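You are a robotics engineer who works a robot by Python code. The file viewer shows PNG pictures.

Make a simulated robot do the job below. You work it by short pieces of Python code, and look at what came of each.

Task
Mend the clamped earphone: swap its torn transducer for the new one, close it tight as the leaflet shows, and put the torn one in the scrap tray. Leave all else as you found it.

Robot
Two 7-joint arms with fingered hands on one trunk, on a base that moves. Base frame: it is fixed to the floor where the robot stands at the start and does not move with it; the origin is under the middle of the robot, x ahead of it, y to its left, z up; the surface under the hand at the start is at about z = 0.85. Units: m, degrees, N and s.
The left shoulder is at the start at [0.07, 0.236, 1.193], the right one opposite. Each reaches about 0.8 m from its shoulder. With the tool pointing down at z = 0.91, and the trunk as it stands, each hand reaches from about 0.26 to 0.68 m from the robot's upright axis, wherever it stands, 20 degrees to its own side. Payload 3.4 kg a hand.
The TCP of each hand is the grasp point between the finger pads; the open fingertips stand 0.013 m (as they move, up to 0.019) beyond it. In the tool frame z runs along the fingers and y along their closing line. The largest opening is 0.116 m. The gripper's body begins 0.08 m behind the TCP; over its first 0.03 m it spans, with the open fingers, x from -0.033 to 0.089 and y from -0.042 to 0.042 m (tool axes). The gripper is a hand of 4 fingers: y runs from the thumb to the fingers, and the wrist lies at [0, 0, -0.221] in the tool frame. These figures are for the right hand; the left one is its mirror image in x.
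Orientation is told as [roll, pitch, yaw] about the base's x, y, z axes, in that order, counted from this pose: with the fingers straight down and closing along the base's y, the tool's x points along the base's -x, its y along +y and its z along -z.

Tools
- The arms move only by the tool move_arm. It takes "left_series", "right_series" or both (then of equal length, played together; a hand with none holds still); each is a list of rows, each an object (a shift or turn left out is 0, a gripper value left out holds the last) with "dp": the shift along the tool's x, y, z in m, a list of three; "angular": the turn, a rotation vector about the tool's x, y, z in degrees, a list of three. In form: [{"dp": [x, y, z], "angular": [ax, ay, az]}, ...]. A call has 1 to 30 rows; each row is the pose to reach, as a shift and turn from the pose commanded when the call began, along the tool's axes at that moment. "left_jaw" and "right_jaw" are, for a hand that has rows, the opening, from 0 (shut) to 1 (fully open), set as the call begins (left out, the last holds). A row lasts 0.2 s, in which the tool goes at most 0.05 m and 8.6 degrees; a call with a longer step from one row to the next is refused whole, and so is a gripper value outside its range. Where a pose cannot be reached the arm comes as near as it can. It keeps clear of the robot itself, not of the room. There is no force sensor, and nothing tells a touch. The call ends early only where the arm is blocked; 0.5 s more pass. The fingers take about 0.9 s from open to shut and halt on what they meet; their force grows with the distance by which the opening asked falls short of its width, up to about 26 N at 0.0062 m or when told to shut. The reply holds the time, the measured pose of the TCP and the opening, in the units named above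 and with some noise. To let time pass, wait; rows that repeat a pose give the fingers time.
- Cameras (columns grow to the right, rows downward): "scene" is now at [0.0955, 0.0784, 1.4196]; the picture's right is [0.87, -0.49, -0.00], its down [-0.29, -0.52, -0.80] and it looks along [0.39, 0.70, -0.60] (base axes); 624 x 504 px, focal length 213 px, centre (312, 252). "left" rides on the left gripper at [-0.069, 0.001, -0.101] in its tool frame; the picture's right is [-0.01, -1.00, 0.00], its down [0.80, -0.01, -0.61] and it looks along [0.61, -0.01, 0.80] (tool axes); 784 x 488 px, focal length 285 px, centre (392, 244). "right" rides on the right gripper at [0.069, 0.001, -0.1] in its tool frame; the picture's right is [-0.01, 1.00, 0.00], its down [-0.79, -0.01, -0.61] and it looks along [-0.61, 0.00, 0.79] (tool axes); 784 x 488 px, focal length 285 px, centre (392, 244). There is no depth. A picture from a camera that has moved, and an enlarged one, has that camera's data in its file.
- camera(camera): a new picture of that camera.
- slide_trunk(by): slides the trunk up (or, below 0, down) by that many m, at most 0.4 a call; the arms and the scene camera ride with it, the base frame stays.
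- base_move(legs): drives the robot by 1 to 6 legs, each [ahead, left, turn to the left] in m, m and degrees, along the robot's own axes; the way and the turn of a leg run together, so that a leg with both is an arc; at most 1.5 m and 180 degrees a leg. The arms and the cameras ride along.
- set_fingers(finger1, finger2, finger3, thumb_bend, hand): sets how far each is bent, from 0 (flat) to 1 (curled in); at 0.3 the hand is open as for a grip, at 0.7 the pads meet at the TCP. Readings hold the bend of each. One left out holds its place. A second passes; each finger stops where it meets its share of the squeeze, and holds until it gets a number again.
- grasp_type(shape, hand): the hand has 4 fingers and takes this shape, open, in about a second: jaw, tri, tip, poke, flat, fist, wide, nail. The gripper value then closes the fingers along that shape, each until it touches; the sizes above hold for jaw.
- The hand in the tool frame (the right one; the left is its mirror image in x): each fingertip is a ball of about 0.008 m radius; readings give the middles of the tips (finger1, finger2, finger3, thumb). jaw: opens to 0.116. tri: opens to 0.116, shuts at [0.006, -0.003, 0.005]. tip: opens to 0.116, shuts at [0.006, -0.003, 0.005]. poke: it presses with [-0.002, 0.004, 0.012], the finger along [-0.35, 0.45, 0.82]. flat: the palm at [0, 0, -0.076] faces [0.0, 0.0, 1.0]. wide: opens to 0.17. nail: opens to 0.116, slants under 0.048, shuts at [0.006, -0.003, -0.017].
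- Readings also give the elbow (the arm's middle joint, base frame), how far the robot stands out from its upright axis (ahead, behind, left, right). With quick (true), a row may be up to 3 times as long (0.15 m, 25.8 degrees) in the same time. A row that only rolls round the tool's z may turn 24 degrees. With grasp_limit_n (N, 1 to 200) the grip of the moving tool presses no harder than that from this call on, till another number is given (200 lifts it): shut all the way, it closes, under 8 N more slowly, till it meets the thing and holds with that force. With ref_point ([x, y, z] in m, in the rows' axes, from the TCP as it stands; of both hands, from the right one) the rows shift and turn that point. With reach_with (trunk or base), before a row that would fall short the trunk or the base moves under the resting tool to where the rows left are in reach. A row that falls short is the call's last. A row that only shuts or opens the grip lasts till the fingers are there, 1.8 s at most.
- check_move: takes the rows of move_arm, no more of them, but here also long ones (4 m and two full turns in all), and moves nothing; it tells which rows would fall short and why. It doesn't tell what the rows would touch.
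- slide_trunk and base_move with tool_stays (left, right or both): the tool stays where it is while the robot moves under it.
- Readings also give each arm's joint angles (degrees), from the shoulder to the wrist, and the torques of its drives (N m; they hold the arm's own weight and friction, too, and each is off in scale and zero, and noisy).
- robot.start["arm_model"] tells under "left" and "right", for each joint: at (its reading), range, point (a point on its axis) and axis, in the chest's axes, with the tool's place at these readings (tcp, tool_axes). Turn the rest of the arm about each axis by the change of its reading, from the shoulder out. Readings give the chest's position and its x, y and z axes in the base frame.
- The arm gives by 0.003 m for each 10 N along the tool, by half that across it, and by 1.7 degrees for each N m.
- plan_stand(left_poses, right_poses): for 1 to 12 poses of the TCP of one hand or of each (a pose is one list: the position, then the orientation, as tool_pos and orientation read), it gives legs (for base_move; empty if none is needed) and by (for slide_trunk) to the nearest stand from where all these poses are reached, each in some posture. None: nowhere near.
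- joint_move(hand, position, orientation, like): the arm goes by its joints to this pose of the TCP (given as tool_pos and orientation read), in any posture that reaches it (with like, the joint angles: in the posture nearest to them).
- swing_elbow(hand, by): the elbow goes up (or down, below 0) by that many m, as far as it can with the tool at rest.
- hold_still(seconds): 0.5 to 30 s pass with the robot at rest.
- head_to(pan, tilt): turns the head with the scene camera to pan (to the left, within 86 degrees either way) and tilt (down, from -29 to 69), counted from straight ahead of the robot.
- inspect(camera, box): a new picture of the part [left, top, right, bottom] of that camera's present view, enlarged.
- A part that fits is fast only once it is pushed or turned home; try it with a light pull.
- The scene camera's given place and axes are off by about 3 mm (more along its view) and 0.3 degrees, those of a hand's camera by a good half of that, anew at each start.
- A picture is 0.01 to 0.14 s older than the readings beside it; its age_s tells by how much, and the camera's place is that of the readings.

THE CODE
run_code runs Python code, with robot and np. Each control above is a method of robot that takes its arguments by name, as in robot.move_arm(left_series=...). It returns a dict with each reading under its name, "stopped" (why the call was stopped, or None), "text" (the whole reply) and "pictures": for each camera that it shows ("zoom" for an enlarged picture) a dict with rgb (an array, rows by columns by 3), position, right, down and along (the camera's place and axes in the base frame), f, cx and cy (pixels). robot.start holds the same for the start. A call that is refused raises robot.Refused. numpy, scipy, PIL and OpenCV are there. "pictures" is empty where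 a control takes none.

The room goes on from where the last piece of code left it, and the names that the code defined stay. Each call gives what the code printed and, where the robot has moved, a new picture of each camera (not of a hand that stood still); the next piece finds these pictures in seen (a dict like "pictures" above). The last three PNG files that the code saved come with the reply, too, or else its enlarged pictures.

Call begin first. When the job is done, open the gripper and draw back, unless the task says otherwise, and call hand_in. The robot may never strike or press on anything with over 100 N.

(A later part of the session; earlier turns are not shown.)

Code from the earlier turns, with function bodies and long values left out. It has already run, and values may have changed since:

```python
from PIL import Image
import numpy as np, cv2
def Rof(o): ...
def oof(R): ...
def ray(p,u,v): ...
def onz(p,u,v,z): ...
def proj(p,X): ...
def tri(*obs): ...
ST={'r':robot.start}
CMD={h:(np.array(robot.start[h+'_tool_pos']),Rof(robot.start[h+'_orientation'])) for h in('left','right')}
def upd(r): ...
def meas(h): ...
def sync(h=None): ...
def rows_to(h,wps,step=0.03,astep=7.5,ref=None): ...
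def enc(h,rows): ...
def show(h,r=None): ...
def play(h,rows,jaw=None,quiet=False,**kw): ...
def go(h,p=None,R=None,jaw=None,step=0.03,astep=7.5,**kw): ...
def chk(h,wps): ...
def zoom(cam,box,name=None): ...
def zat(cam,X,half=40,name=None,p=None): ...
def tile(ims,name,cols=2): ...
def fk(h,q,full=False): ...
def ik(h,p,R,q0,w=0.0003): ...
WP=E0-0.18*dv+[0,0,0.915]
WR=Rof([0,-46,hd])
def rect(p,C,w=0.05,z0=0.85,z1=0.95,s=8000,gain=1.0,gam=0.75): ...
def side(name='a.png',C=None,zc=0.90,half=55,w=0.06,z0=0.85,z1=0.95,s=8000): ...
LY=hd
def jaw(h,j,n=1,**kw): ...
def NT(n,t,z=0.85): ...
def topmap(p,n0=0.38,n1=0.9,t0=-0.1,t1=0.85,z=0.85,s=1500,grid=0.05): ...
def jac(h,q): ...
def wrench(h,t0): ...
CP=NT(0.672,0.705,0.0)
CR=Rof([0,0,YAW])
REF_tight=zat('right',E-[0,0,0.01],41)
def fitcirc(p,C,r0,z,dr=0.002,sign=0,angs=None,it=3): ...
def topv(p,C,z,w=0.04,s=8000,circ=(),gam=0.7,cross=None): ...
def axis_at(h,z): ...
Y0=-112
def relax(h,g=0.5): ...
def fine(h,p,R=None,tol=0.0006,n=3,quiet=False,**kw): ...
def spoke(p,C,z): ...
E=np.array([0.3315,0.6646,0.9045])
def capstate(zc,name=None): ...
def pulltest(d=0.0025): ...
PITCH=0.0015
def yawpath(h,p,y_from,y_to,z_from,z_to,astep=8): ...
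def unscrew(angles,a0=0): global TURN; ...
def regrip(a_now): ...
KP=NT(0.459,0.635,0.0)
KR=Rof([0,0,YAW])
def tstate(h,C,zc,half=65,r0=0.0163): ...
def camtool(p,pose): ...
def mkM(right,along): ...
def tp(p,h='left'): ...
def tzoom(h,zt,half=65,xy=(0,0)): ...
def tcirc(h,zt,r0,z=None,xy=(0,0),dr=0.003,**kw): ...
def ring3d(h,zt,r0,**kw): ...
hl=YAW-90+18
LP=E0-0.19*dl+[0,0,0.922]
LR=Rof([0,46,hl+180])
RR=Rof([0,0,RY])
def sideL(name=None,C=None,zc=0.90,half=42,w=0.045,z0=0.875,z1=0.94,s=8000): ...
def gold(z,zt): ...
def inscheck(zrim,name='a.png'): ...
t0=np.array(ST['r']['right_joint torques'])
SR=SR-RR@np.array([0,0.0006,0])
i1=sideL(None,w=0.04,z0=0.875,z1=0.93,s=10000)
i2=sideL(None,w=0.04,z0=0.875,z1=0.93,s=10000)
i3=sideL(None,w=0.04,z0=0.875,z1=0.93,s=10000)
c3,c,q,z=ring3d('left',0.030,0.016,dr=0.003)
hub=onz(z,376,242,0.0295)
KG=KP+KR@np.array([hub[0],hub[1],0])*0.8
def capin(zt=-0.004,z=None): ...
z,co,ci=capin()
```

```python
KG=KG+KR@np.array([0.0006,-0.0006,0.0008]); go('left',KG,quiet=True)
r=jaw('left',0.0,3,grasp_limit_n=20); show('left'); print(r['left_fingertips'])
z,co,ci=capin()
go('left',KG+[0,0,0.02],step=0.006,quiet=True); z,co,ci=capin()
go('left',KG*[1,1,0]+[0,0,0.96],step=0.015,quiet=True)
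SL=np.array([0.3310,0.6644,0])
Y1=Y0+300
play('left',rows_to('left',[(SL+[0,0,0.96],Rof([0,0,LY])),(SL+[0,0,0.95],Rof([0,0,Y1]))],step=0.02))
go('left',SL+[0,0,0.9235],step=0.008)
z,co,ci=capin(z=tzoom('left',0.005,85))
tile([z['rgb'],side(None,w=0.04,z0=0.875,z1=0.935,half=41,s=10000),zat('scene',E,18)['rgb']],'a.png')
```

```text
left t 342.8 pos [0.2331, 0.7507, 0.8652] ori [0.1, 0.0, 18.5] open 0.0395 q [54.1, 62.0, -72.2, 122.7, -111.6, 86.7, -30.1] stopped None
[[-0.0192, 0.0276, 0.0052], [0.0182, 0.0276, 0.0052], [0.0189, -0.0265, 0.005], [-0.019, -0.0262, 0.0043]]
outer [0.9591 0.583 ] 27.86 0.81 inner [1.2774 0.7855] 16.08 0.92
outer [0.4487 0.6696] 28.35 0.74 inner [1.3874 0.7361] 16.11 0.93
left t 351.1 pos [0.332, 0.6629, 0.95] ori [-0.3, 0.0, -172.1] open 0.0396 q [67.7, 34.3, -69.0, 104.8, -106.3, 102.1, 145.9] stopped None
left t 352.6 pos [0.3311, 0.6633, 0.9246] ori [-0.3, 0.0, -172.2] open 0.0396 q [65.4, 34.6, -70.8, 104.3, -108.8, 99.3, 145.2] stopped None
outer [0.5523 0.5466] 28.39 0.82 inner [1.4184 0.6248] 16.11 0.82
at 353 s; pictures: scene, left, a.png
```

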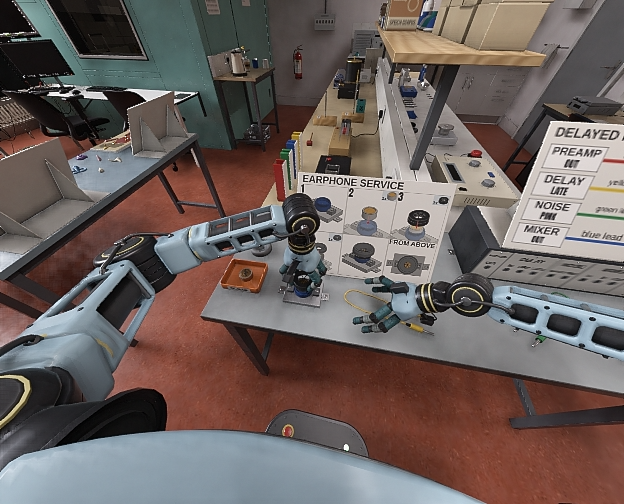

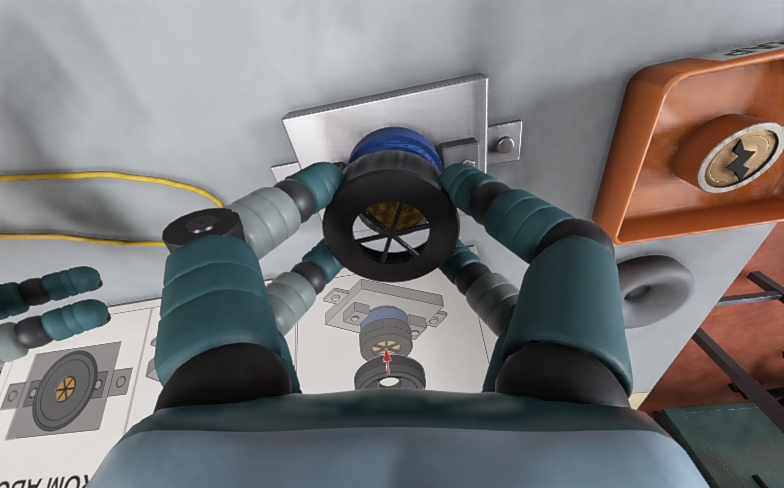

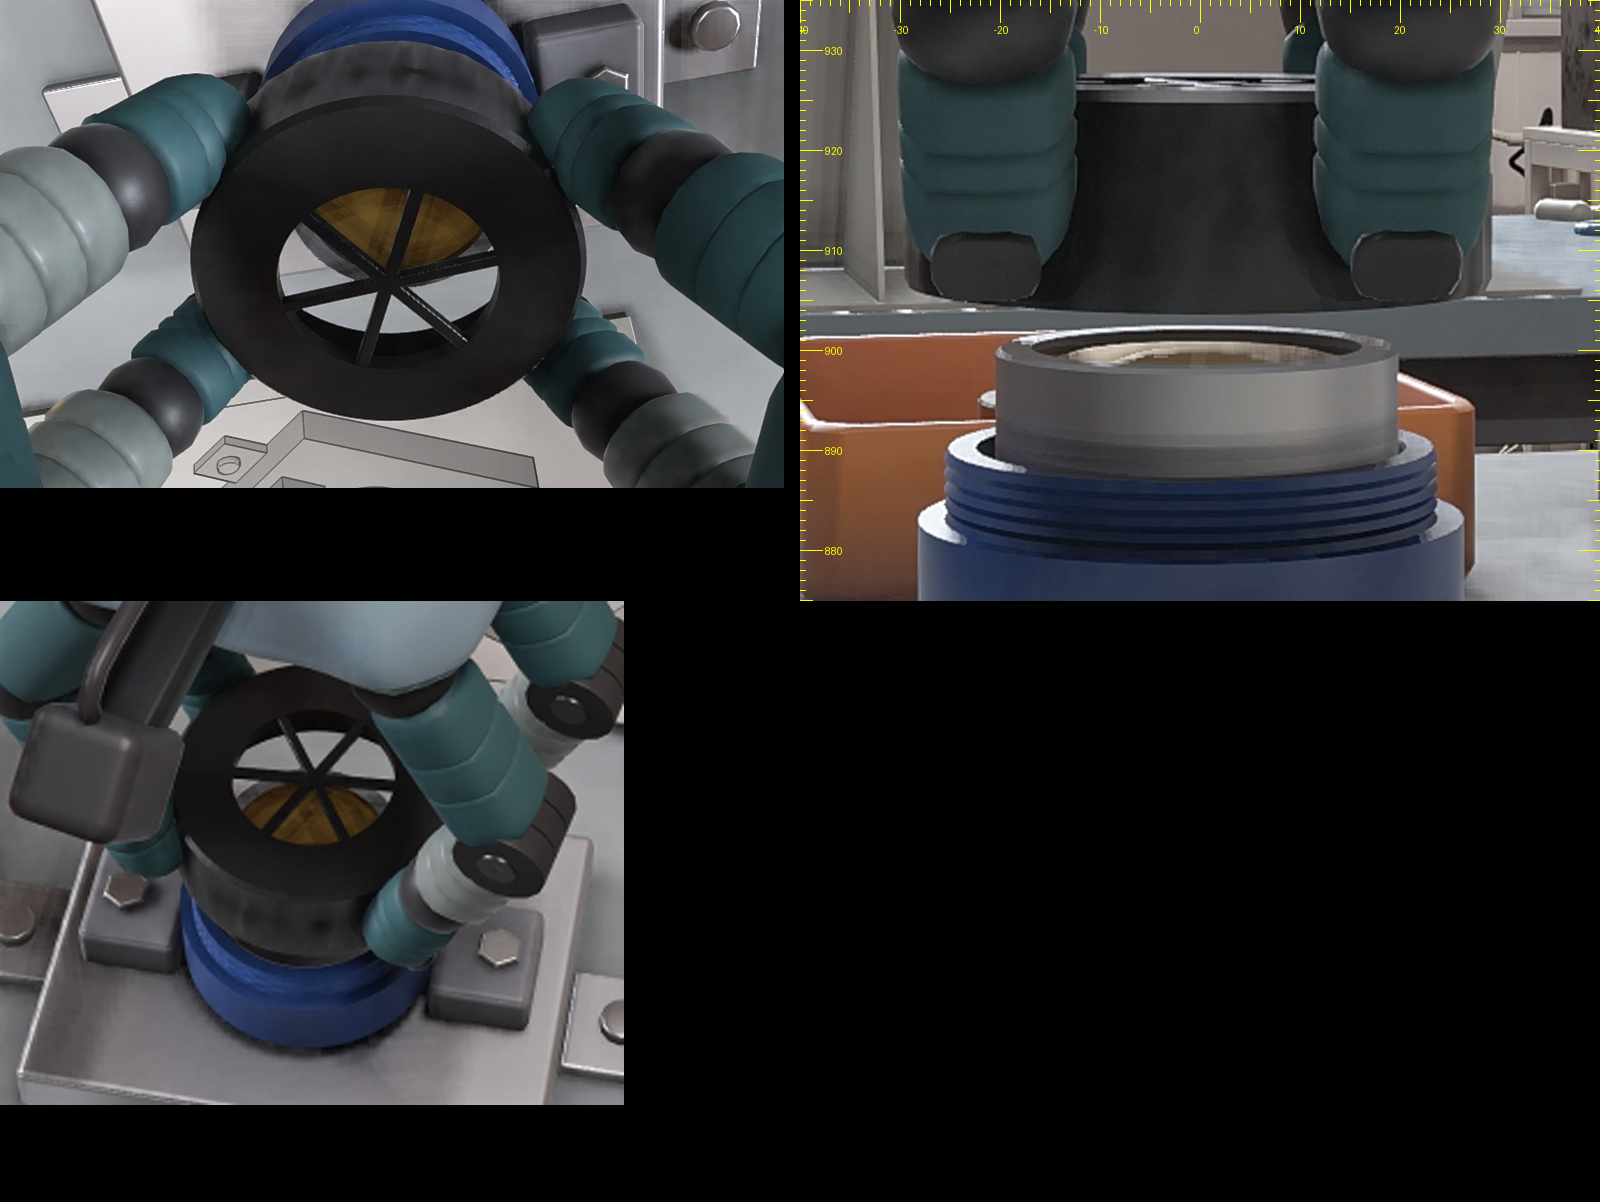

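```python
def hv(d): return np.array([np.cos(np.radians(d)),np.sin(np.radians(d)),0])
SL=SL+0.0013*hv(98)-0.0008*hv(6.5)
go('left',SL+[0,0,0.9125],step=0.004)
def capcheck(zs,name='a.png'):
    z=tzoom('left',0.012,85); _,co,ci=capin(z=tzoom('left',-0.004,72))
    c=[0.0008,ci[1],0]
    tile([topv(z,[0,0,0],zs,w=0.04,s=9000,circ=[(c,0.0272)]),side(None,w=0.04,z0=0.87,z1=0.93,half=41,s=11000),zat('scene',E,18)['rgb']],name)
    f=fitcirc(z,c,0.0272,zs+0.014,dr=0.003,angs=np.arange(130,231,2.)); print('shell lower edge',f[0]*1000,f[1]*1000,f[2])
capcheck(0.9125-0.884)
```

```text
left t 353.8 pos [0.3311, 0.667, 0.9126] ori [-0.3, 0.0, -172.2] open 0.0396 q [64.3, 35.1, -71.4, 104.1, -109.9, 97.9, 144.6] stopped None
outer [0.5671 0.5308] 28.4 0.78 inner [1.4306 0.5853] 16.09 0.8
shell lower edge [ 0.9914  1.9802 42.5   ] 27.180917504376165 1.0
at 354 s; pictures: scene, left, a.png
```

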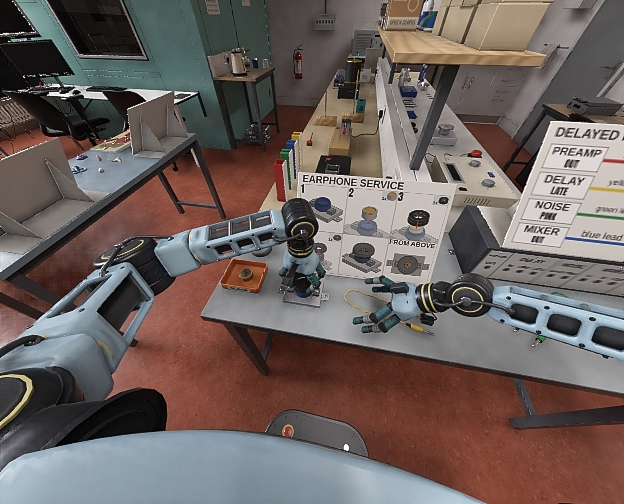

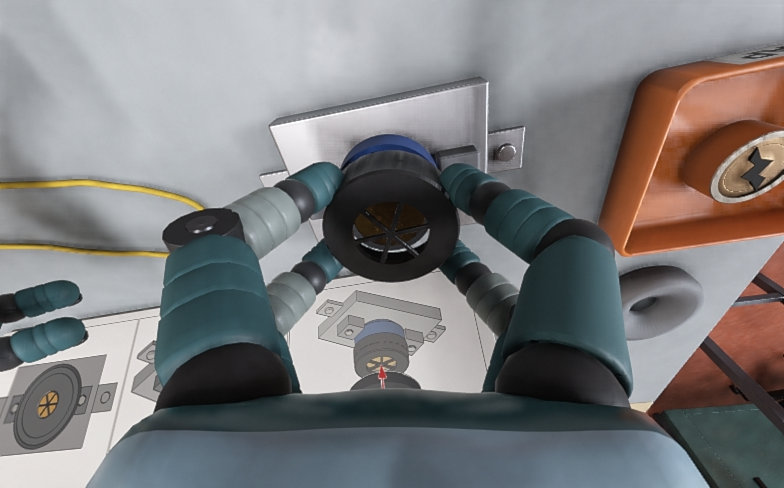

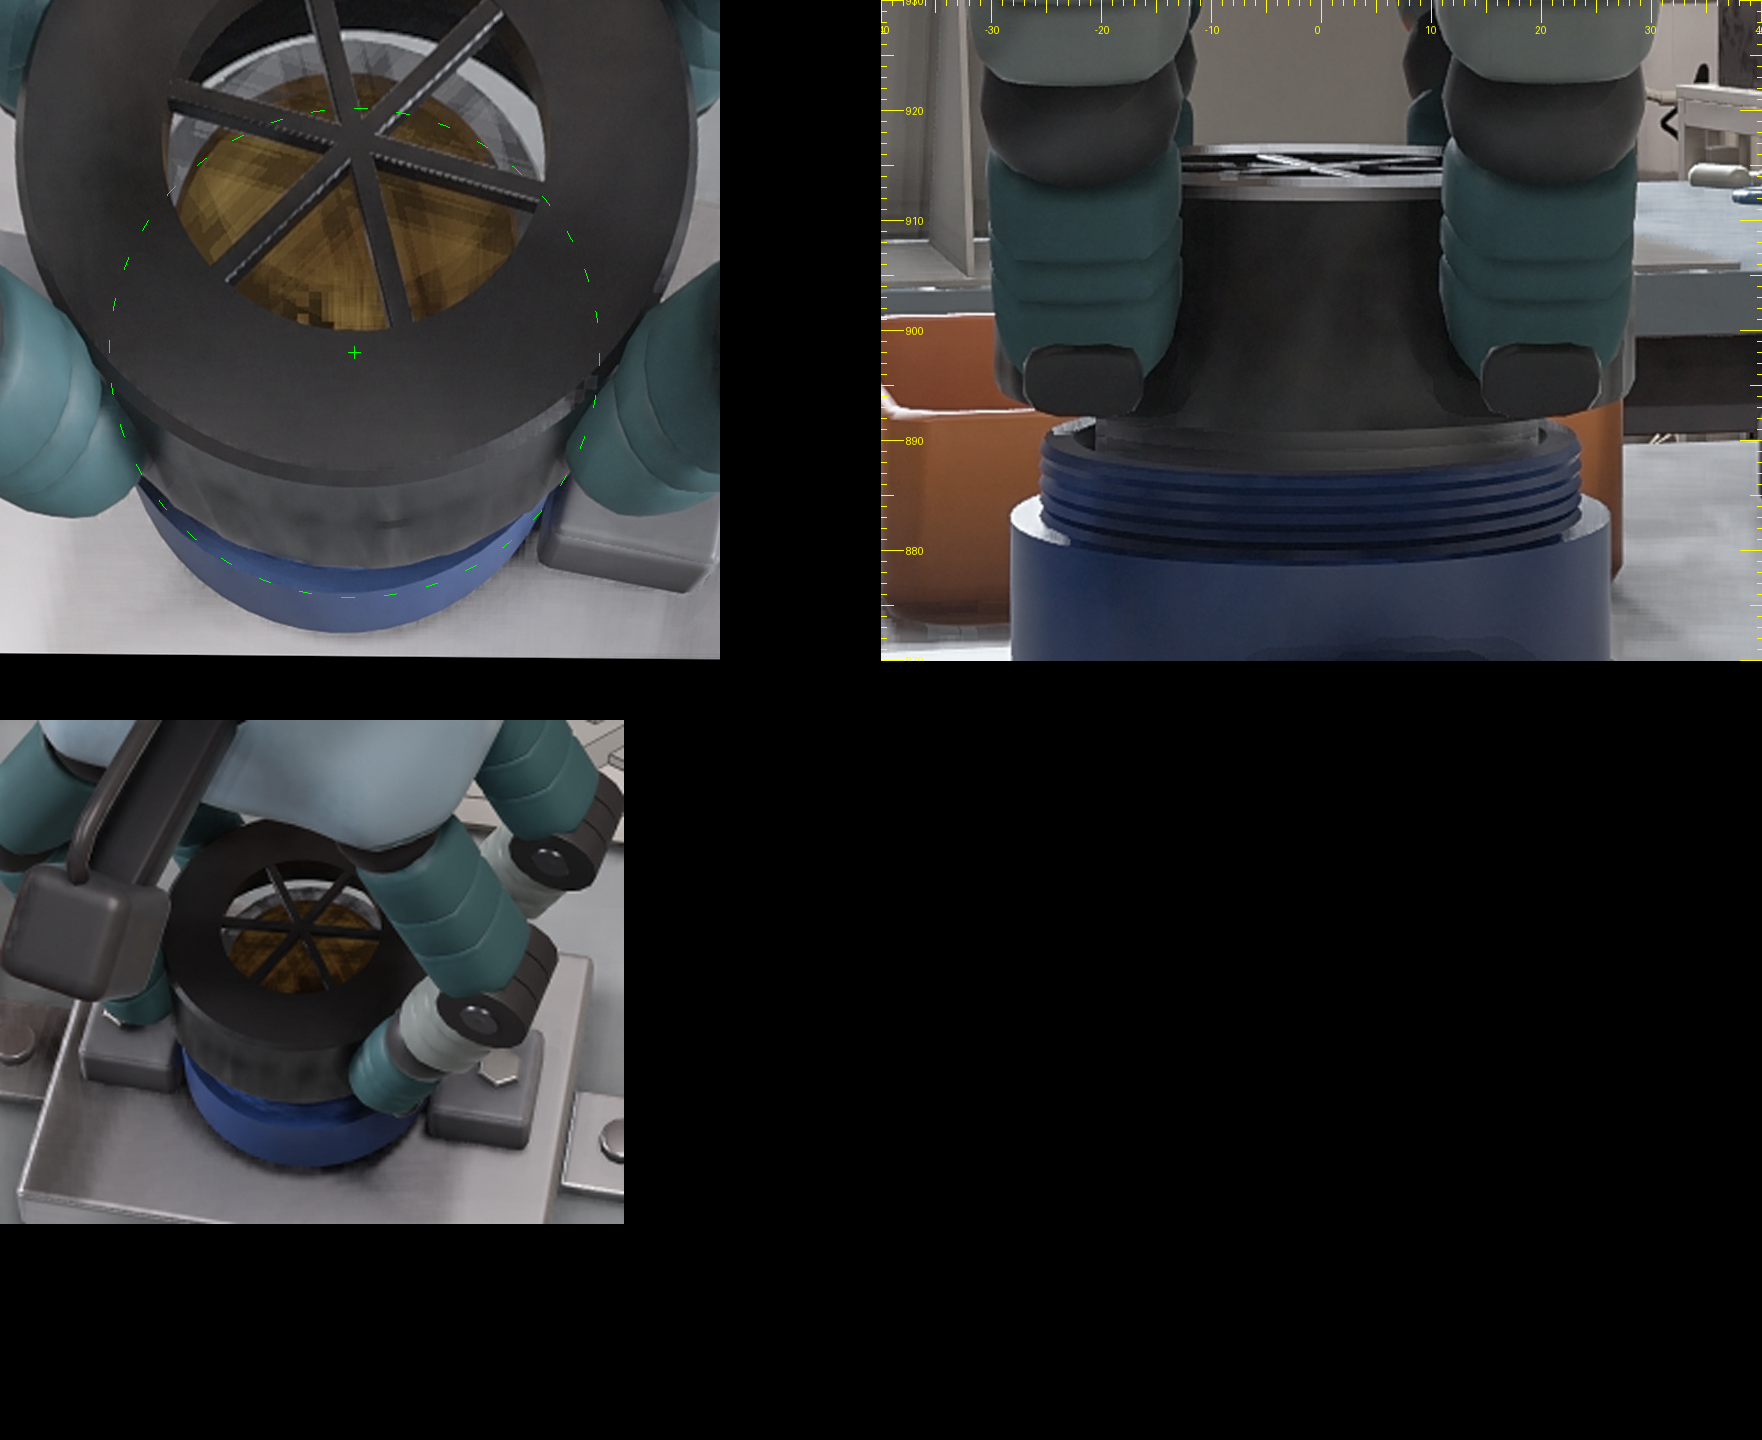

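```python
SL=SL+0.0007*hv(278)
go('left',SL+[0,0,0.911],quiet=True)
def shelloff():
    z=tzoom('left',0.012,85); zs=CMD['left'][0][2]-0.870
    f=fitcirc(z,[0.0008,0.0006,0],0.0272,zs,dr=0.003,angs=np.arange(135,226,2.)); return f[0][:2]*1000,round(f[1]*1000,2),round(f[2],2)
t0=np.array(ST['r']['left_joint torques']); print(shelloff())
for zz in (0.909,0.9075,0.906,0.9048,0.9038):
    r=go('left',SL+[0,0,zz],quiet=True); w=wrench('left',t0); print(zz,r['left_tool_pos'],r['left_orientation'],r['left_opening'],w.round(1),shelloff())
    if w[2]<-4: break
capcheck(zz-0.884)
```

```text
(array([-2.369,  0.812]), np.float64(23.75), 0.39)
0.909 [0.3293, 0.6656, 0.9093] [-0.3, 0.0, -172.2] 0.0396 [-0.5  0.3 -0.4 -0.2 -0.1  0. ] (array([0.8901, 1.019 ]), np.float64(27.06), 0.65)
0.9075 [0.3305, 0.666, 0.9088] [-0.3, 0.0, -172.2] 0.0396 [-0.2  0.  -0.1 -0.1 -0.   0. ] (array([1.0904, 1.3956]), np.float64(27.03), 0.7)
0.906 [0.3304, 0.6643, 0.9055] [-0.2, 0.0, -172.2] 0.0399 [ 0.5  0.7  1.8 -0.1 -0.1 -0. ] (array([-3.3131,  0.4035]), np.float64(23.18), 0.46)
0.9048 [0.3303, 0.6644, 0.9053] [-0.1, 0.1, -172.1] 0.0393 [-1.9  2.2 -1.5  0.   0.1 -0. ] (array([0.9376, 0.5718]), np.float64(26.9), 0.7)
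0.9038 [0.3303, 0.6643, 0.9051] [-0.1, 0.1, -172.1] 0.0396 [-0.3  1.5 -6.1  0.3  0.5 -0. ] (array([0.5269, 0.5303]), np.float64(26.74), 0.7)
outer [0.8791 0.5493] 28.45 0.75 inner [1.6373 0.5753] 16.18 0.85
shell lower edge [ 0.6377  0.5378 33.8   ] 26.850951999323637 0.7058823529411765
at 360 s; pictures: scene, left, a.png
```

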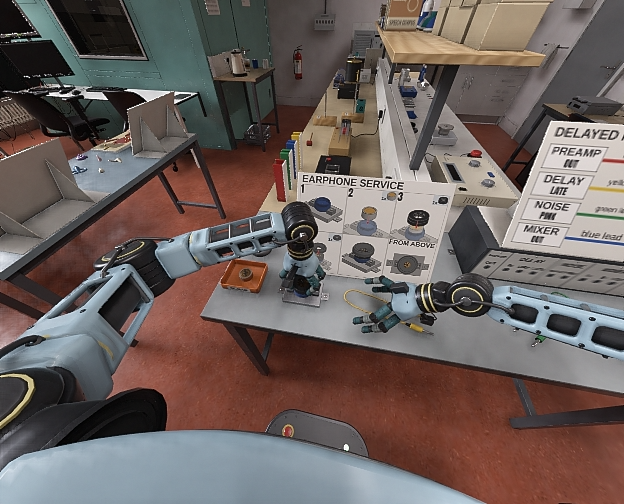

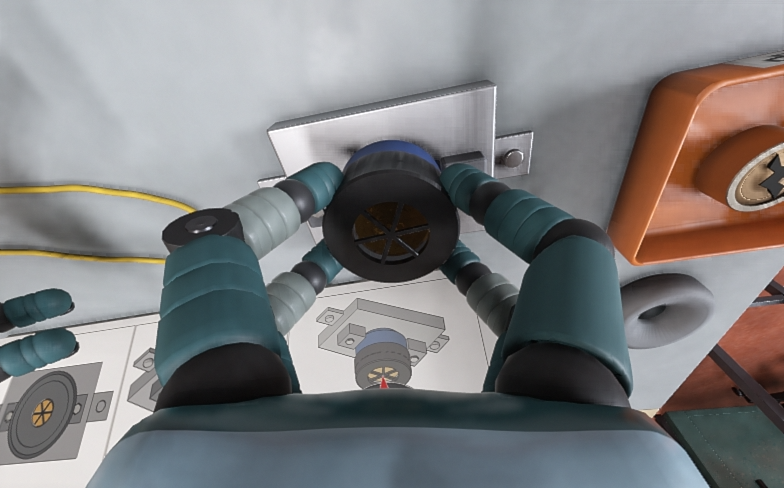

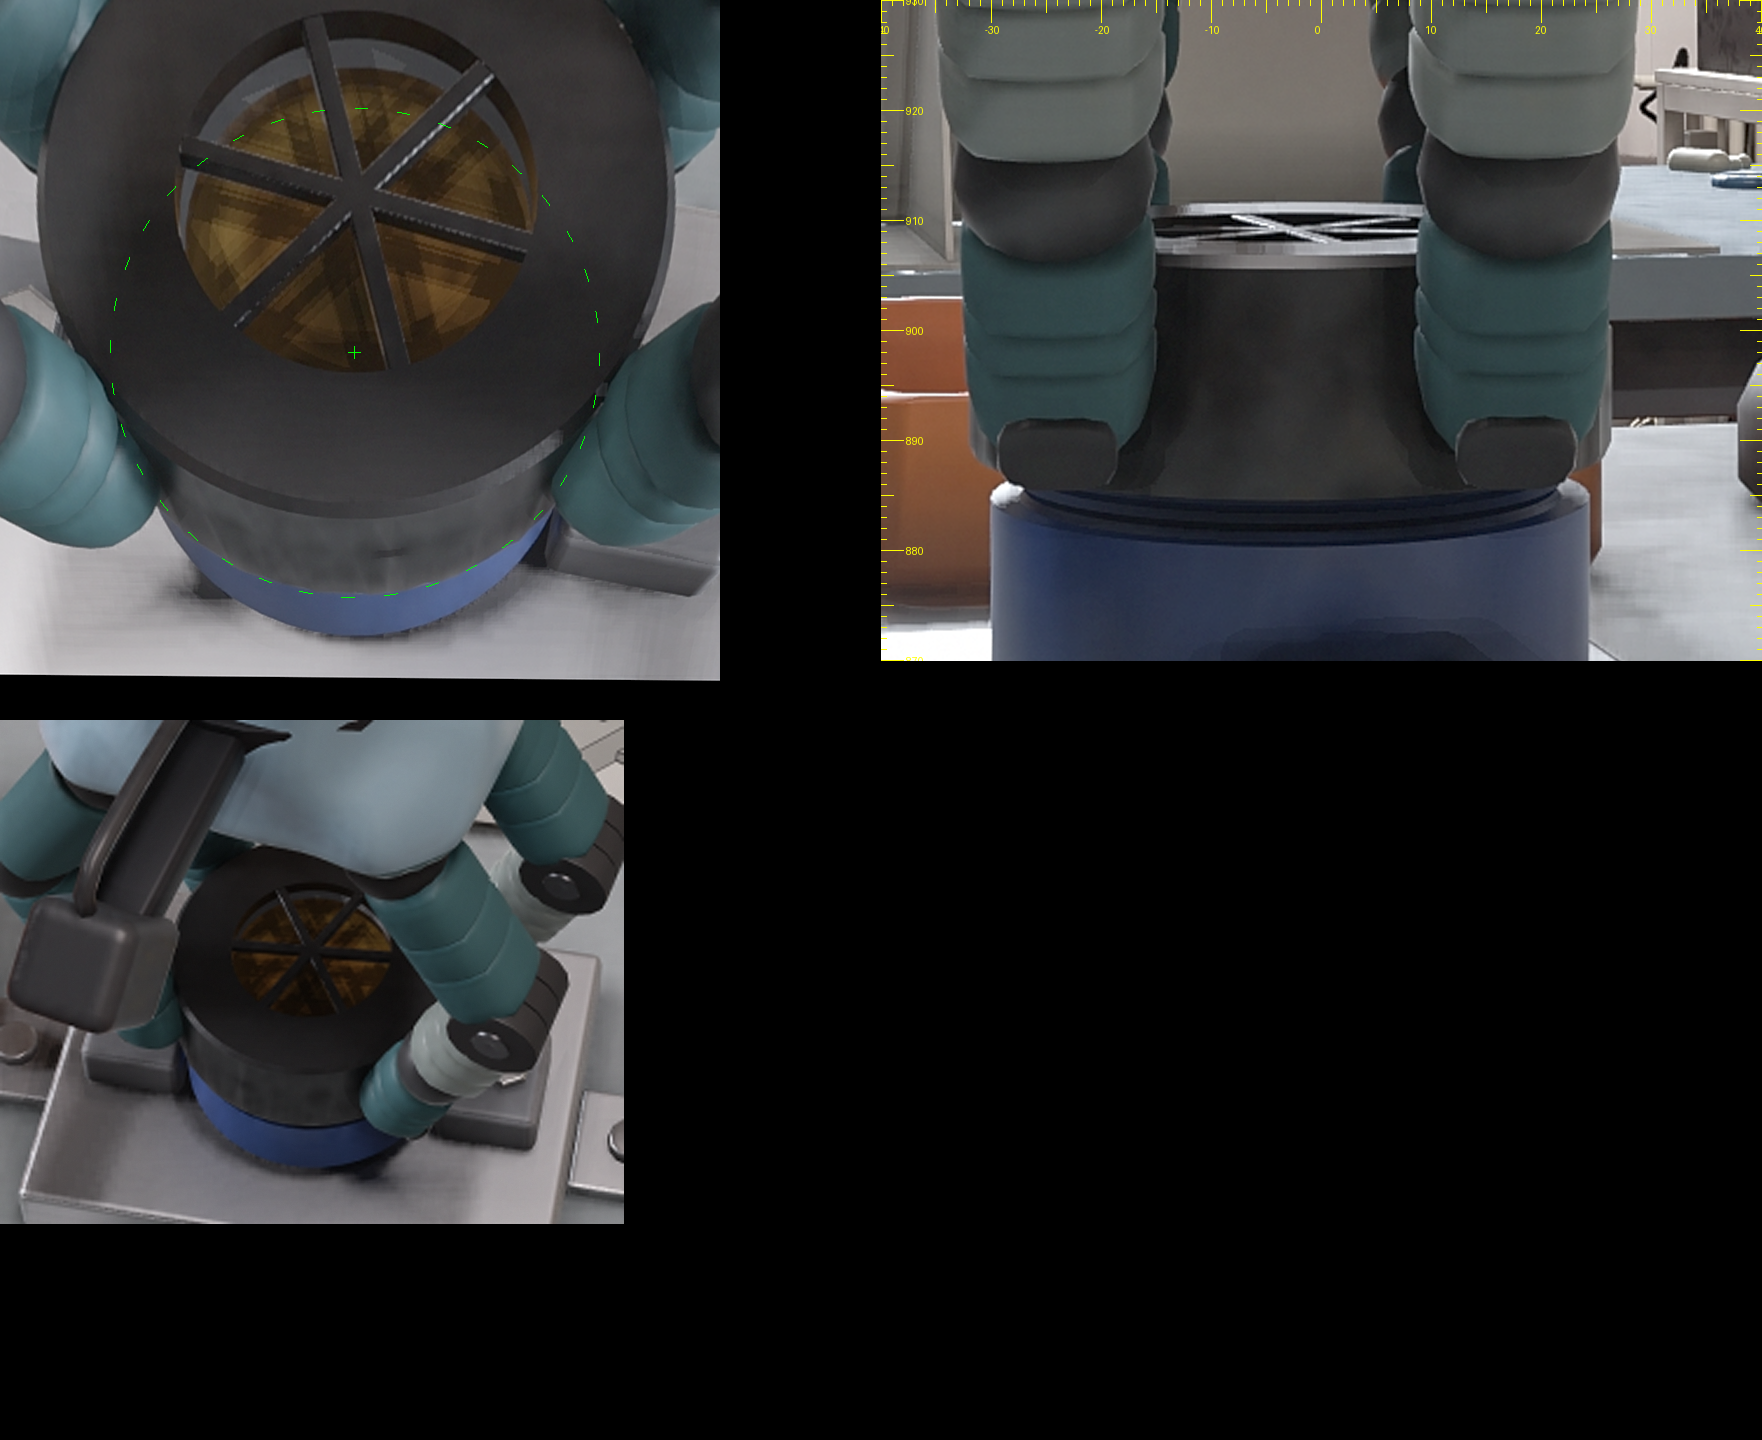

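```python
off=np.array([0.0008,0.0006,0]); AX=SL+Rof([0,0,Y1])@off; print(AX)
def screwpath(y_from,y_to,z_from,z_to,off,astep=8):
    return [(p-R@off,R) for p,R in yawpath('left',AX,y_from,y_to,z_from,z_to,astep)]
zc=0.9043; ya=Y1; IN=0; ims=[]
for yb in (Y1-40,Y1-80,Y1-140,Y1-200,Y1-250,Y1-300):
    z1=zc-PITCH*(ya-yb)/360
    r=play('left',screwpath(ya,yb,zc,z1,off),quiet=True); IN+=ya-yb; ya=yb; zc=z1
    print(IN,round(zc,4),r['left_tool_pos'],r['left_orientation'],r['left_opening'],r['left_joint torques'][6],wrench('left',t0).round(1))
    ims.append(side(None,w=0.04,z0=0.872,z1=0.917,half=41,s=9000))
    if r['stopped']: break
tile(ims,'a.png')
```

```text
[0.331  0.6644 0.    ]
40 0.9041 [0.3313, 0.6645, 0.9048] [0.1, -0.1, 148.0] 0.0397 0.08 [ 1.1  2.4 -4.3  0.1  0.1 -0.1]
80 0.904 [0.3318, 0.6646, 0.9047] [0.2, -0.1, 107.9] 0.0397 0.09 [ 1.7  0.9 -3.6  0.2  0.6 -0.1]
140 0.9037 [0.3322, 0.6661, 0.9055] [0.3, 0.0, 48.0] 0.0397 0.03 [ 6.7  1.2 -4.1  0.5  1.3 -0.1]
200 0.9035 [0.332, 0.6635, 0.9043] [0.3, 0.1, -11.9] 0.0398 0.07 [ 2.3  2.1 -4.4 -0.   0.6 -0.1]
250 0.9033 [0.3315, 0.663, 0.9041] [0.1, 0.4, -61.8] 0.0398 0.1 [ 6.5 -1.  -4.6  0.5  1.7 -0. ]
300 0.9031 [0.3307, 0.6654, 0.9039] [0.0, 0.0, -112.1] 0.0398 0.05 [ 6.1  1.6 -1.9  0.4  1.9 -0.1]
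at 372 s; pictures: scene, left, a.png
```

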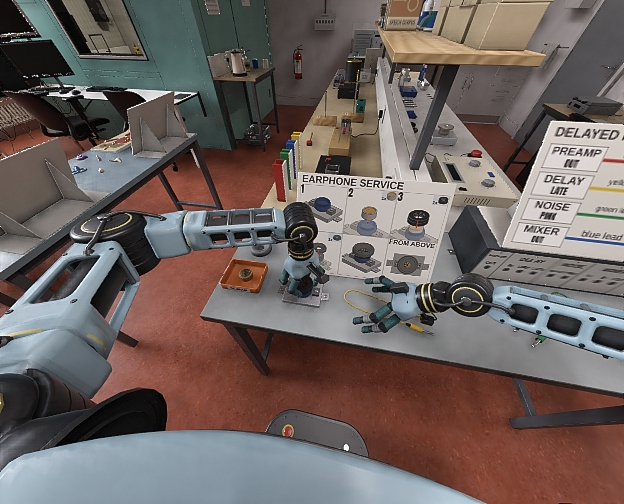

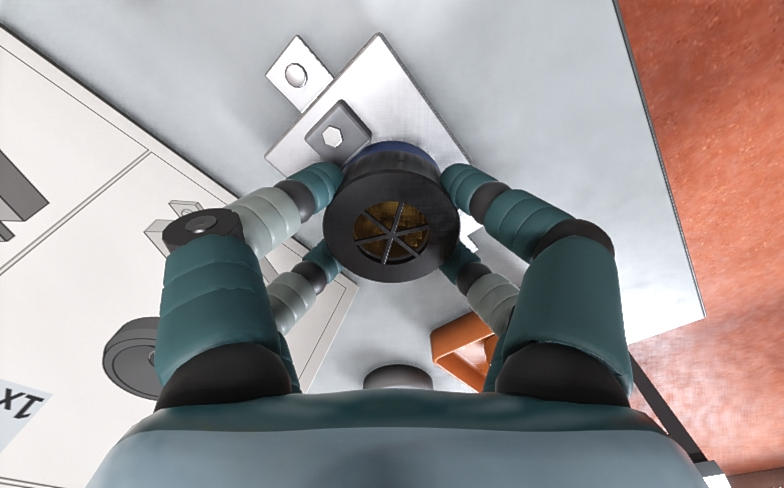

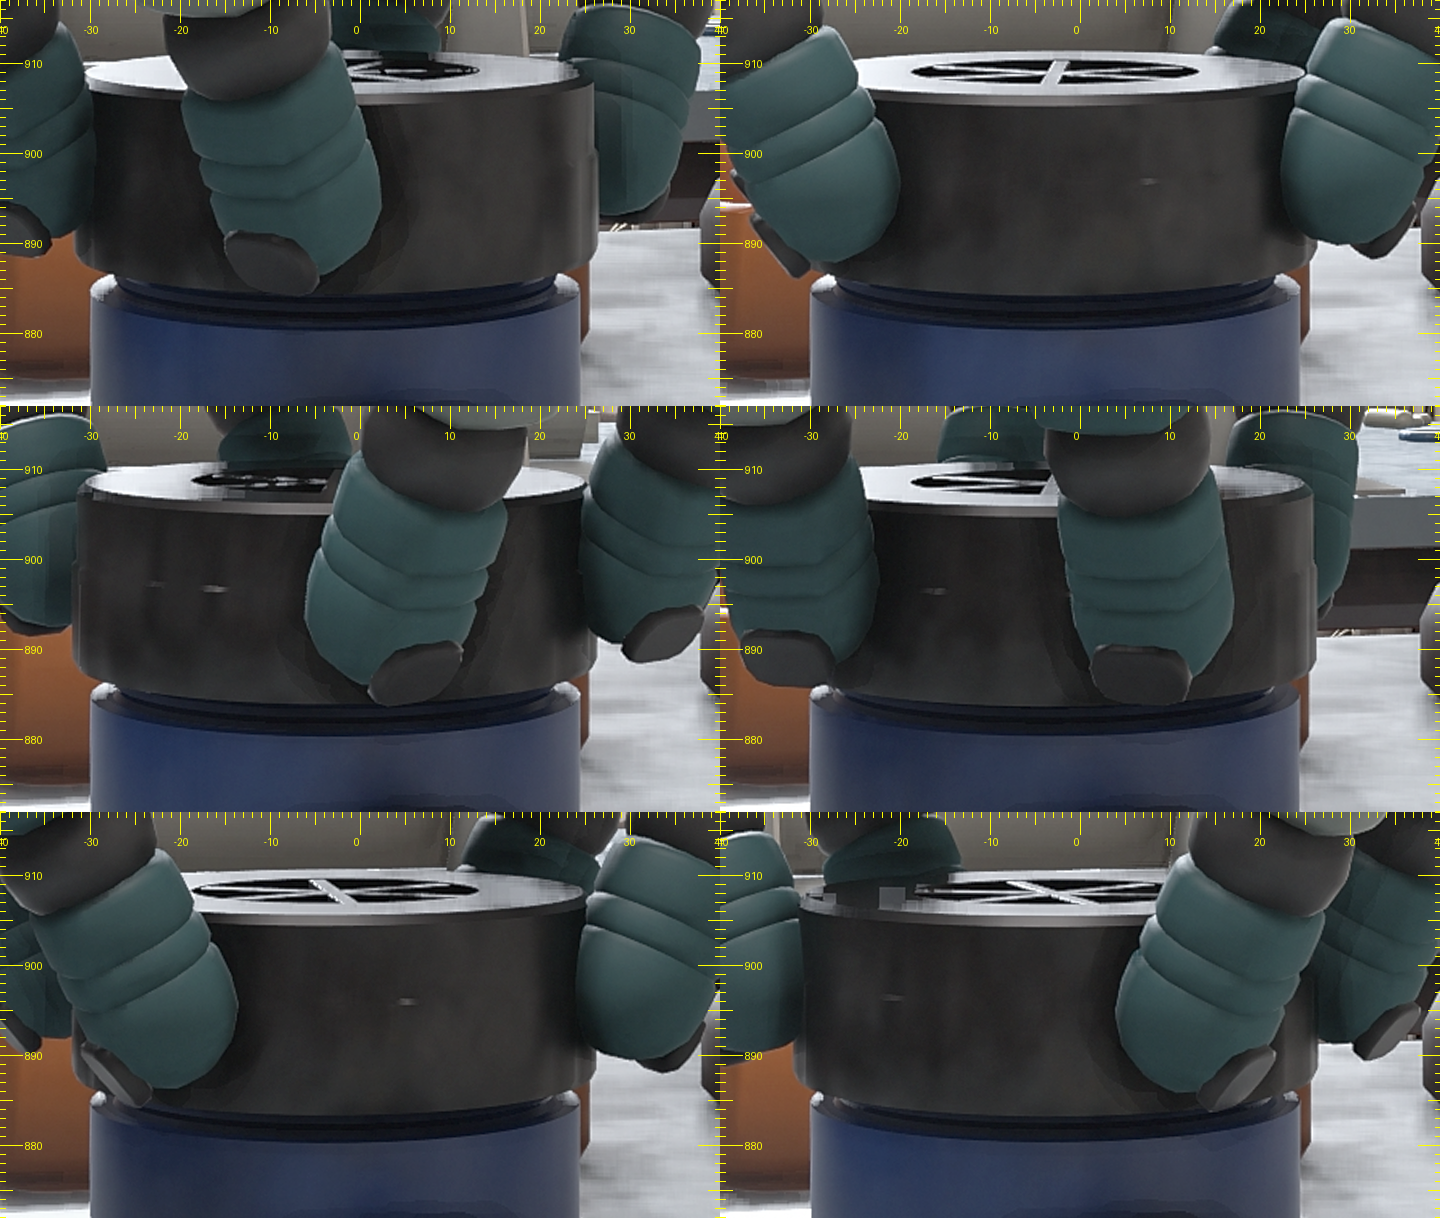

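```python
go('left',CMD['left'][0]+[0,0,0.001],quiet=True)
im,p0=pulltest(0.002); go('left',p0,quiet=True)
def regrip_cw(y_now,y_to,zg):
    jaw('left',0.60,3)
    play('left',yawpath('left',AX,y_now,y_to,CMD['left'][0][2],zg,astep=15),quiet=True)
    _,co,ci=capin(z=tzoom('left',-0.004,72))
    r=jaw('left',0.0,3,grasp_limit_n=200); print(r['left_opening'],r['left_fingertips'])
ims=[]; Z0=np.zeros(3)
for k in range(2):
    zc=0.9005+PITCH*(1100-IN)/360
    regrip_cw(ya,Y1,zc); ya=Y1
    t0=np.array(ST['r']['left_joint torques'])
    for yb in (Y1-100,Y1-200,Y1-300):
        z1=zc-PITCH*(ya-yb)/360
        r=play('left',screwpath(ya,yb,zc,z1-0.0002,Z0),quiet=True); IN+=ya-yb; ya=yb; zc=z1
        print(IN,round(zc,4),r['left_tool_pos'],r['left_orientation'],r['left_opening'],r['left_joint torques'][6],wrench('left',t0).round(1))
        if r['stopped']: break
    if r['stopped']: break
    ims.append(side(None,w=0.04,z0=0.872,z1=0.917,half=41,s=9000))
tile(ims,'a.png')
```

```text
pull [0.1 0.  0.2] [ 0.8  0.7  5.1 -0.3  0.1  0. ]
outer [0.3096 1.0796] 28.64 0.84 inner [1.0846 1.0905] 16.26 0.84
0.0397 [[-0.0194, 0.0284, 0.0051], [0.0191, 0.0274, 0.0044], [0.019, -0.0264, 0.0037], [-0.0191, -0.0257, 0.0044]]
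400 0.9034 [0.3321, 0.666, 0.9024] [0.2, 0.0, 87.9] 0.0395 0.09 [-6.5  2.7  1.8 -0.8 -1.  -0.1]
500 0.903 [0.3317, 0.6648, 0.9024] [0.0, 0.2, -12.0] 0.0395 0.08 [ 1.1  2.8  1.9 -0.6  0.1 -0.1]
600 0.9026 [0.3314, 0.6647, 0.9017] [-0.1, -0.1, -112.1] 0.0395 0.09 [ 5.9  2.5  1.5 -0.2  0.9 -0.1]
outer [-1.3399 -0.8463] 28.05 0.89 inner [-0.6303 -0.839 ] 15.93 0.88
0.0401 [[-0.0191, 0.0272, 0.0039], [0.0189, 0.0254, 0.0041], [0.0193, -0.0262, 0.0035], [-0.0194, -0.0269, 0.004]]
700 0.9022 [0.3304, 0.6643, 0.9017] [0.4, -0.1, 87.9] 0.0401 0.08 [ 5.8  1.8  0.5  0.2  0.8 -0.1]
800 0.9018 [0.33, 0.6649, 0.9031] [0.1, 0.0, -12.2] 0.0401 0.15 [ 5.6  0.6 -2.8  0.3  1.4 -0. ]
900 0.9013 [0.3305, 0.6648, 0.9027] [0.0, -0.1, -112.0] 0.0401 0.1 [ 2.3  2.7 -2.9 -0.3  0.9 -0.1]
at 411 s; pictures: scene, a.png
```

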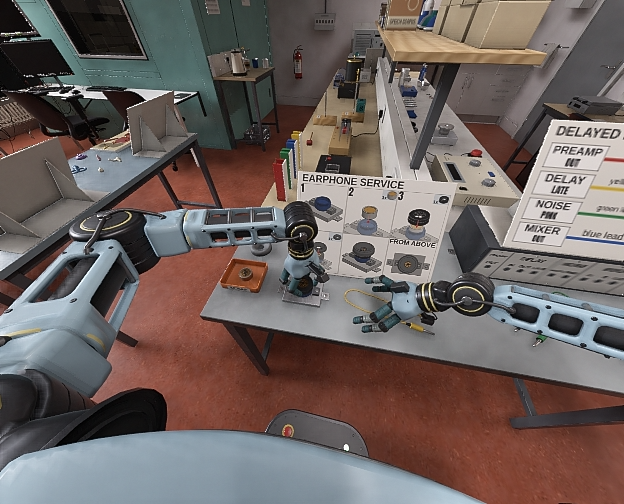

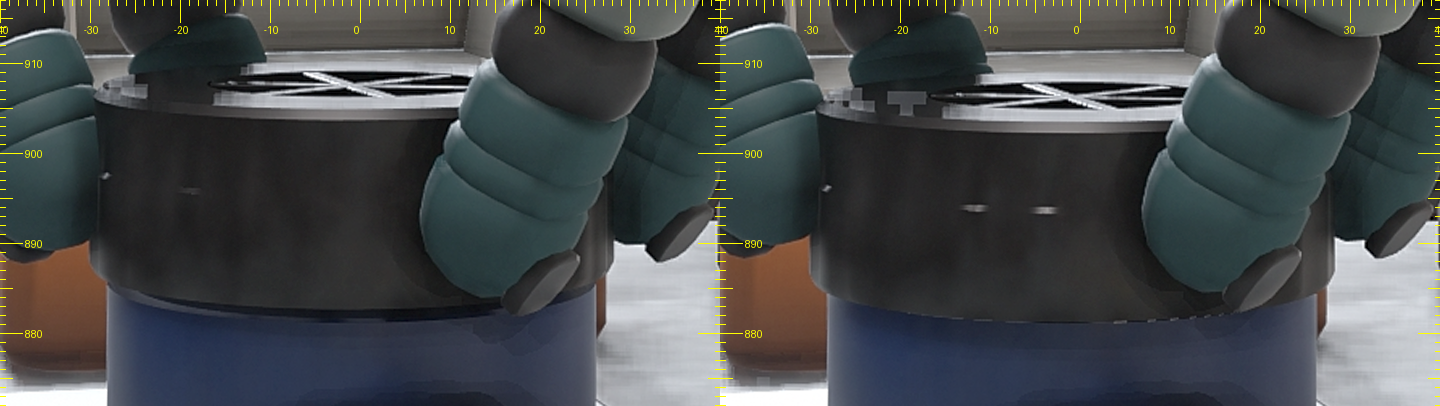

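```python
zc=0.9005+PITCH*(1100-IN)/360
regrip_cw(ya,Y1-60,zc); ya=Y1-60
t0=np.array(ST['r']['left_joint torques'])
def spk():
    z=tzoom('left',-0.004,50); ci,ri,qi=fitcirc(z,[0.0005,0,-0.004],0.016,-0.004,dr=0.002); return spoke(z,ci,-0.004),round(qi,2)
def tq(n=3):
    v=[ST['r']['left_joint torques'][6]]
    for i in range(n-1): v.append(upd(robot.hold_still(seconds=0.5))['left_joint torques'][6])
    return float(np.mean(v))
s0=spk(); print('start',s0,tq())
def stepcw(d):
    global ya,zc,IN
    yb=ya-d; z1=zc-PITCH*d/360
    r=play('left',screwpath(ya,yb,zc,z1,Z0,astep=6),quiet=True); IN+=d; ya=yb; zc=z1
    m=tq(2); s=spk(); lag=(ST['r']['left_orientation'][2]-ya+180)%360-180
    print(IN,'yaw',ya,'lag %.1f'%lag,'tq %.2f'%m,'spoke in hand',s,r['left_opening'],r['stopped'])
    return m,s[0],r
for d in [40,30,20,15,10,10,10,10]+[6]*18:
    m,s,r=stepcw(d)
    if m<-0.12 or abs((s-s0[0]+30)%60-30)>3 or r['stopped']: break
side('a.png',w=0.04,z0=0.872,z1=0.917,half=41,s=11000);
```

```text
outer [0.2693 0.5229] 28.44 1.0 inner [1.   0.58] 16.15 0.78
0.0398 [[-0.0191, 0.0275, 0.0034], [0.0193, 0.0283, 0.0045], [0.0188, -0.0263, 0.0038], [-0.0188, -0.0242, 0.0035]]
start (np.float64(14.0), 0.49) 0.16666666666666666
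940 yaw 88 lag -0.2 tq 0.10 spoke in hand (np.float64(13.5), 0.43) 0.0398 None
970 yaw 58 lag -0.4 tq 0.10 spoke in hand (np.float64(13.5), 0.86) 0.0395 None
990 yaw 38 lag -0.4 tq 0.08 spoke in hand (np.float64(14.0), 0.88) 0.0395 None
1005 yaw 23 lag -0.2 tq 0.10 spoke in hand (np.float64(13.5), 0.9) 0.0394 None
1015 yaw 13 lag -0.3 tq 0.08 spoke in hand (np.float64(14.0), 0.78) 0.0399 None
1025 yaw 3 lag -0.5 tq 0.10 spoke in hand (np.float64(14.0), 0.47) 0.0399 None
1035 yaw -7 lag -0.3 tq 0.09 spoke in hand (np.float64(14.0), 0.44) 0.0399 None
1045 yaw -17 lag -0.4 tq 0.11 spoke in hand (np.float64(14.0), 0.47) 0.0399 None
1051 yaw -23 lag 0.0 tq 0.08 spoke in hand (np.float64(13.5), 0.44) 0.0399 None
1057 yaw -29 lag -0.3 tq 0.07 spoke in hand (np.float64(14.0), 0.54) 0.0395 None
1063 yaw -35 lag 0.0 tq 0.09 spoke in hand (np.float64(14.0), 0.83) 0.0391 None
1069 yaw -41 lag 0.1 tq 0.05 spoke in hand (np.float64(14.0), 0.85) 0.0391 None
1075 yaw -47 lag 0.2 tq 0.00 spoke in hand (np.float64(14.0), 0.85) 0.0391 None
1081 yaw -53 lag 0.1 tq -0.03 spoke in hand (np.float64(13.5), 0.8) 0.0392 None
1087 yaw -59 lag 0.2 tq -0.04 spoke in hand (np.float64(13.5), 0.82) 0.0393 None
1093 yaw -65 lag 0.2 tq -0.10 spoke in hand (np.float64(13.5), 0.84) 0.0393 None
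1099 yaw -71 lag 0.5 tq -0.14 spoke in hand (np.float64(13.5), 0.86) 0.0391 None
at 447 s; pictures: scene, left, a.png
```

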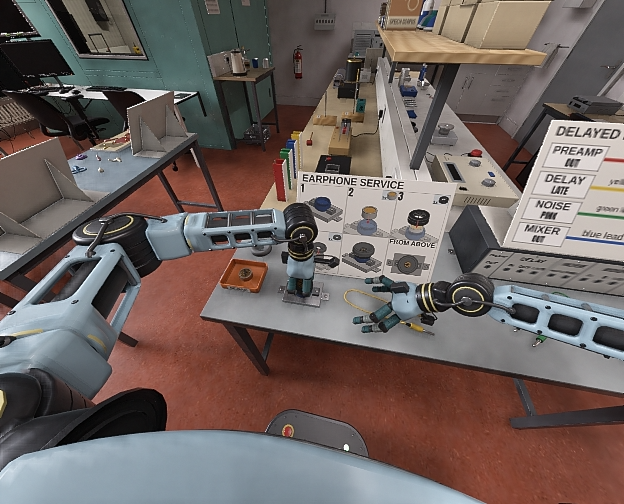

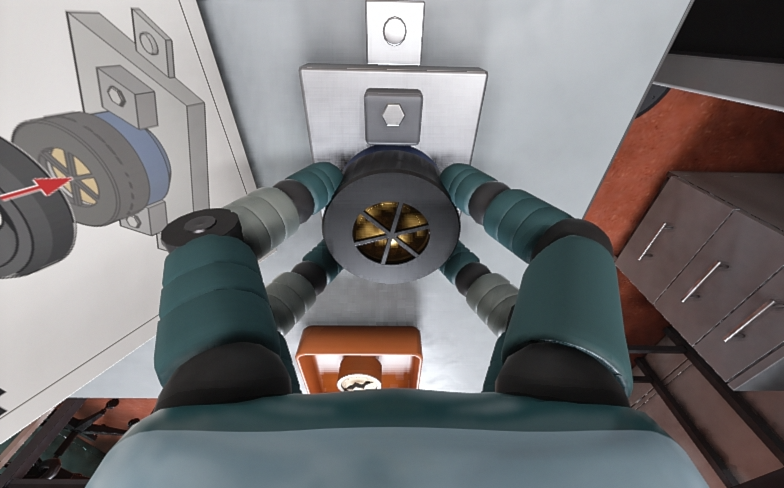

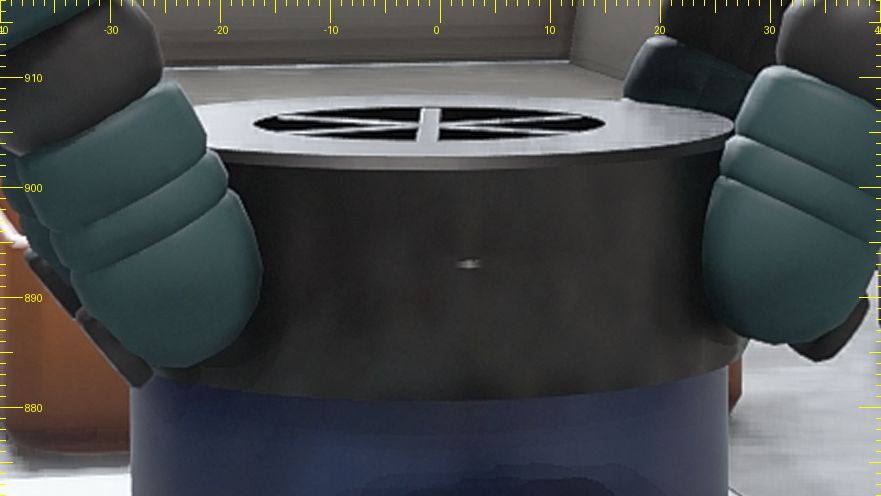

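```python
for d in [4]*7:
    m,s,r=stepcw(d)
    if m<-0.27 or abs((s-s0[0]+30)%60-30)>2.5 or r['stopped']: break
side('a.png',w=0.04,z0=0.872,z1=0.917,half=41,s=11000);
```

```text
1103 yaw -75 lag 0.3 tq -0.18 spoke in hand (np.float64(13.5), 0.87) 0.0391 None
1107 yaw -79 lag 0.4 tq -0.21 spoke in hand (np.float64(13.0), 0.85) 0.0391 None
1111 yaw -83 lag 0.5 tq -0.25 spoke in hand (np.float64(13.0), 0.86) 0.0394 None
1115 yaw -87 lag 0.6 tq -0.29 spoke in hand (np.float64(13.0), 0.87) 0.0394 None
at 452 s; pictures: scene, left, a.png
```

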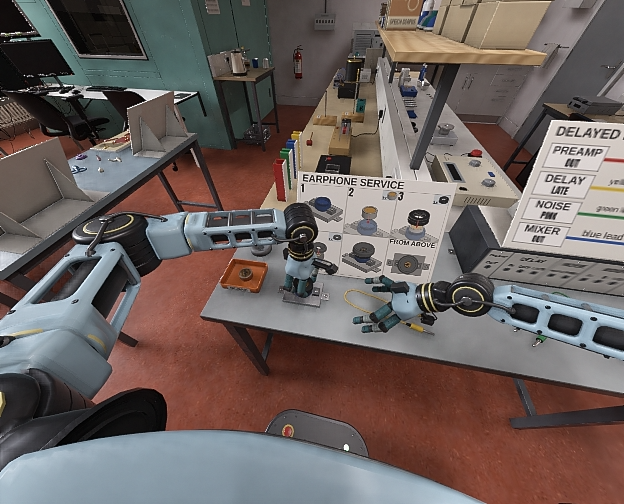

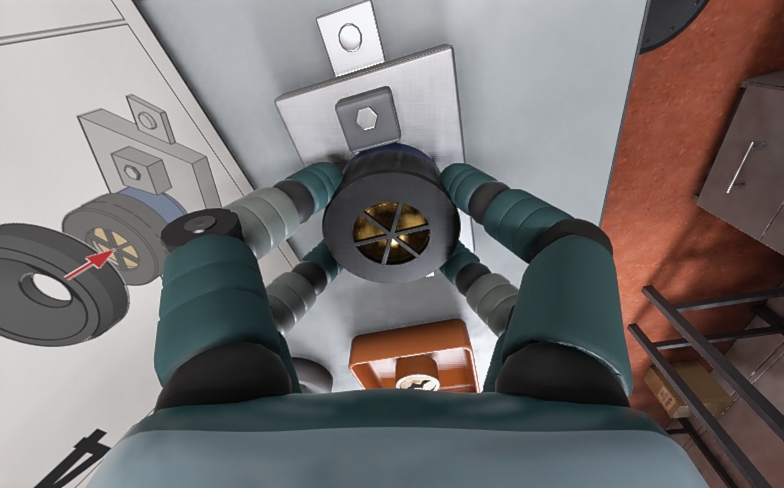

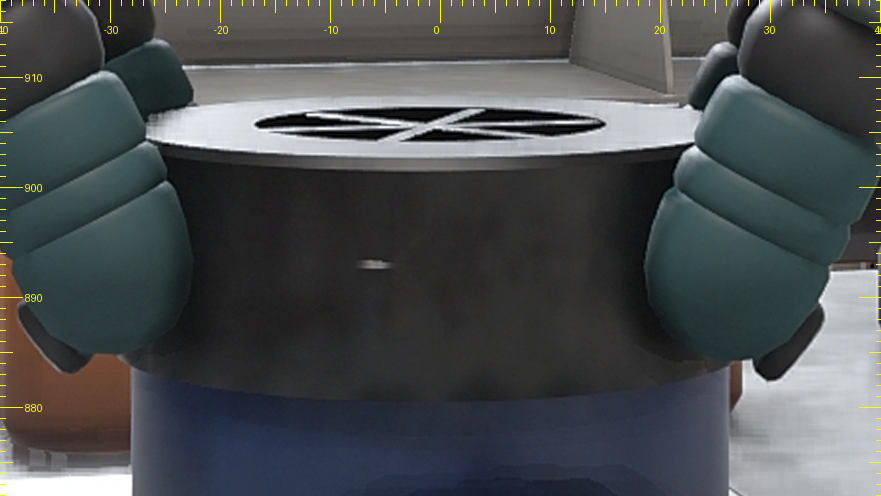

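```python
jaw('left',0.62,3)
go('left',AX+[0,0,0.935],step=0.012)
z=zat('left',E,65); c1=fitcirc(z,E,0.016,0.9045); print(c1,spoke(z,c1[0],0.9045))
now=zat('right',E-[0,0,0.01],41)
tile([rect(REF_tight,E,0.04,0.86,0.915,10000),rect(now,E,0.04,0.86,0.915,10000),z['rgb']],'a.png')
play('left',rows_to('left',[(AX+[0,0,0.97],None),(NT(0.55,0.705,0.975),CR),(CP+[0,0,0.96],CR)]),jaw=0.8)
go('left',CP+[0,0,0.91],step=0.015)
z=tzoom('left',0.04,90)
c,r_,q=fitcirc(z,[0,0.002,0.045],0.037,0.045,dr=0.004); print(c,r_,q)
Image.fromarray(topv(z,[0,0,0],0.045,w=0.05,s=7000,circ=[(c,r_)])).save('b.png')
```

```text
left t 455.2 pos [0.3306, 0.668, 0.9365] ori [-0.3, -0.2, -87.2] open 0.0724 q [81.8, 37.8, -87.7, 104.7, -96.8, 89.0, -127.6] stopped None
(array([0.3305, 0.6643, 0.9045]), np.float64(0.0160356085188328), 0.9333333333333333) 21.0
left t 460.1 pos [0.4136, 0.8825, 0.9625] ori [-0.2, 0.3, 18.4] open 0.0931 q [83.5, 39.0, -81.9, 62.5, -96.1, 91.2, -66.0] stopped None
left t 461.4 pos [0.4132, 0.884, 0.913] ori [-0.1, 0.2, 18.3] open 0.0931 q [78.7, 38.1, -83.1, 60.4, -97.5, 85.4, -67.0] stopped None
[0.0006 0.0017 0.045 ] 0.03691109655080454 0.30833333333333335
at 461 s; pictures: scene, left, a.png, b.png
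```

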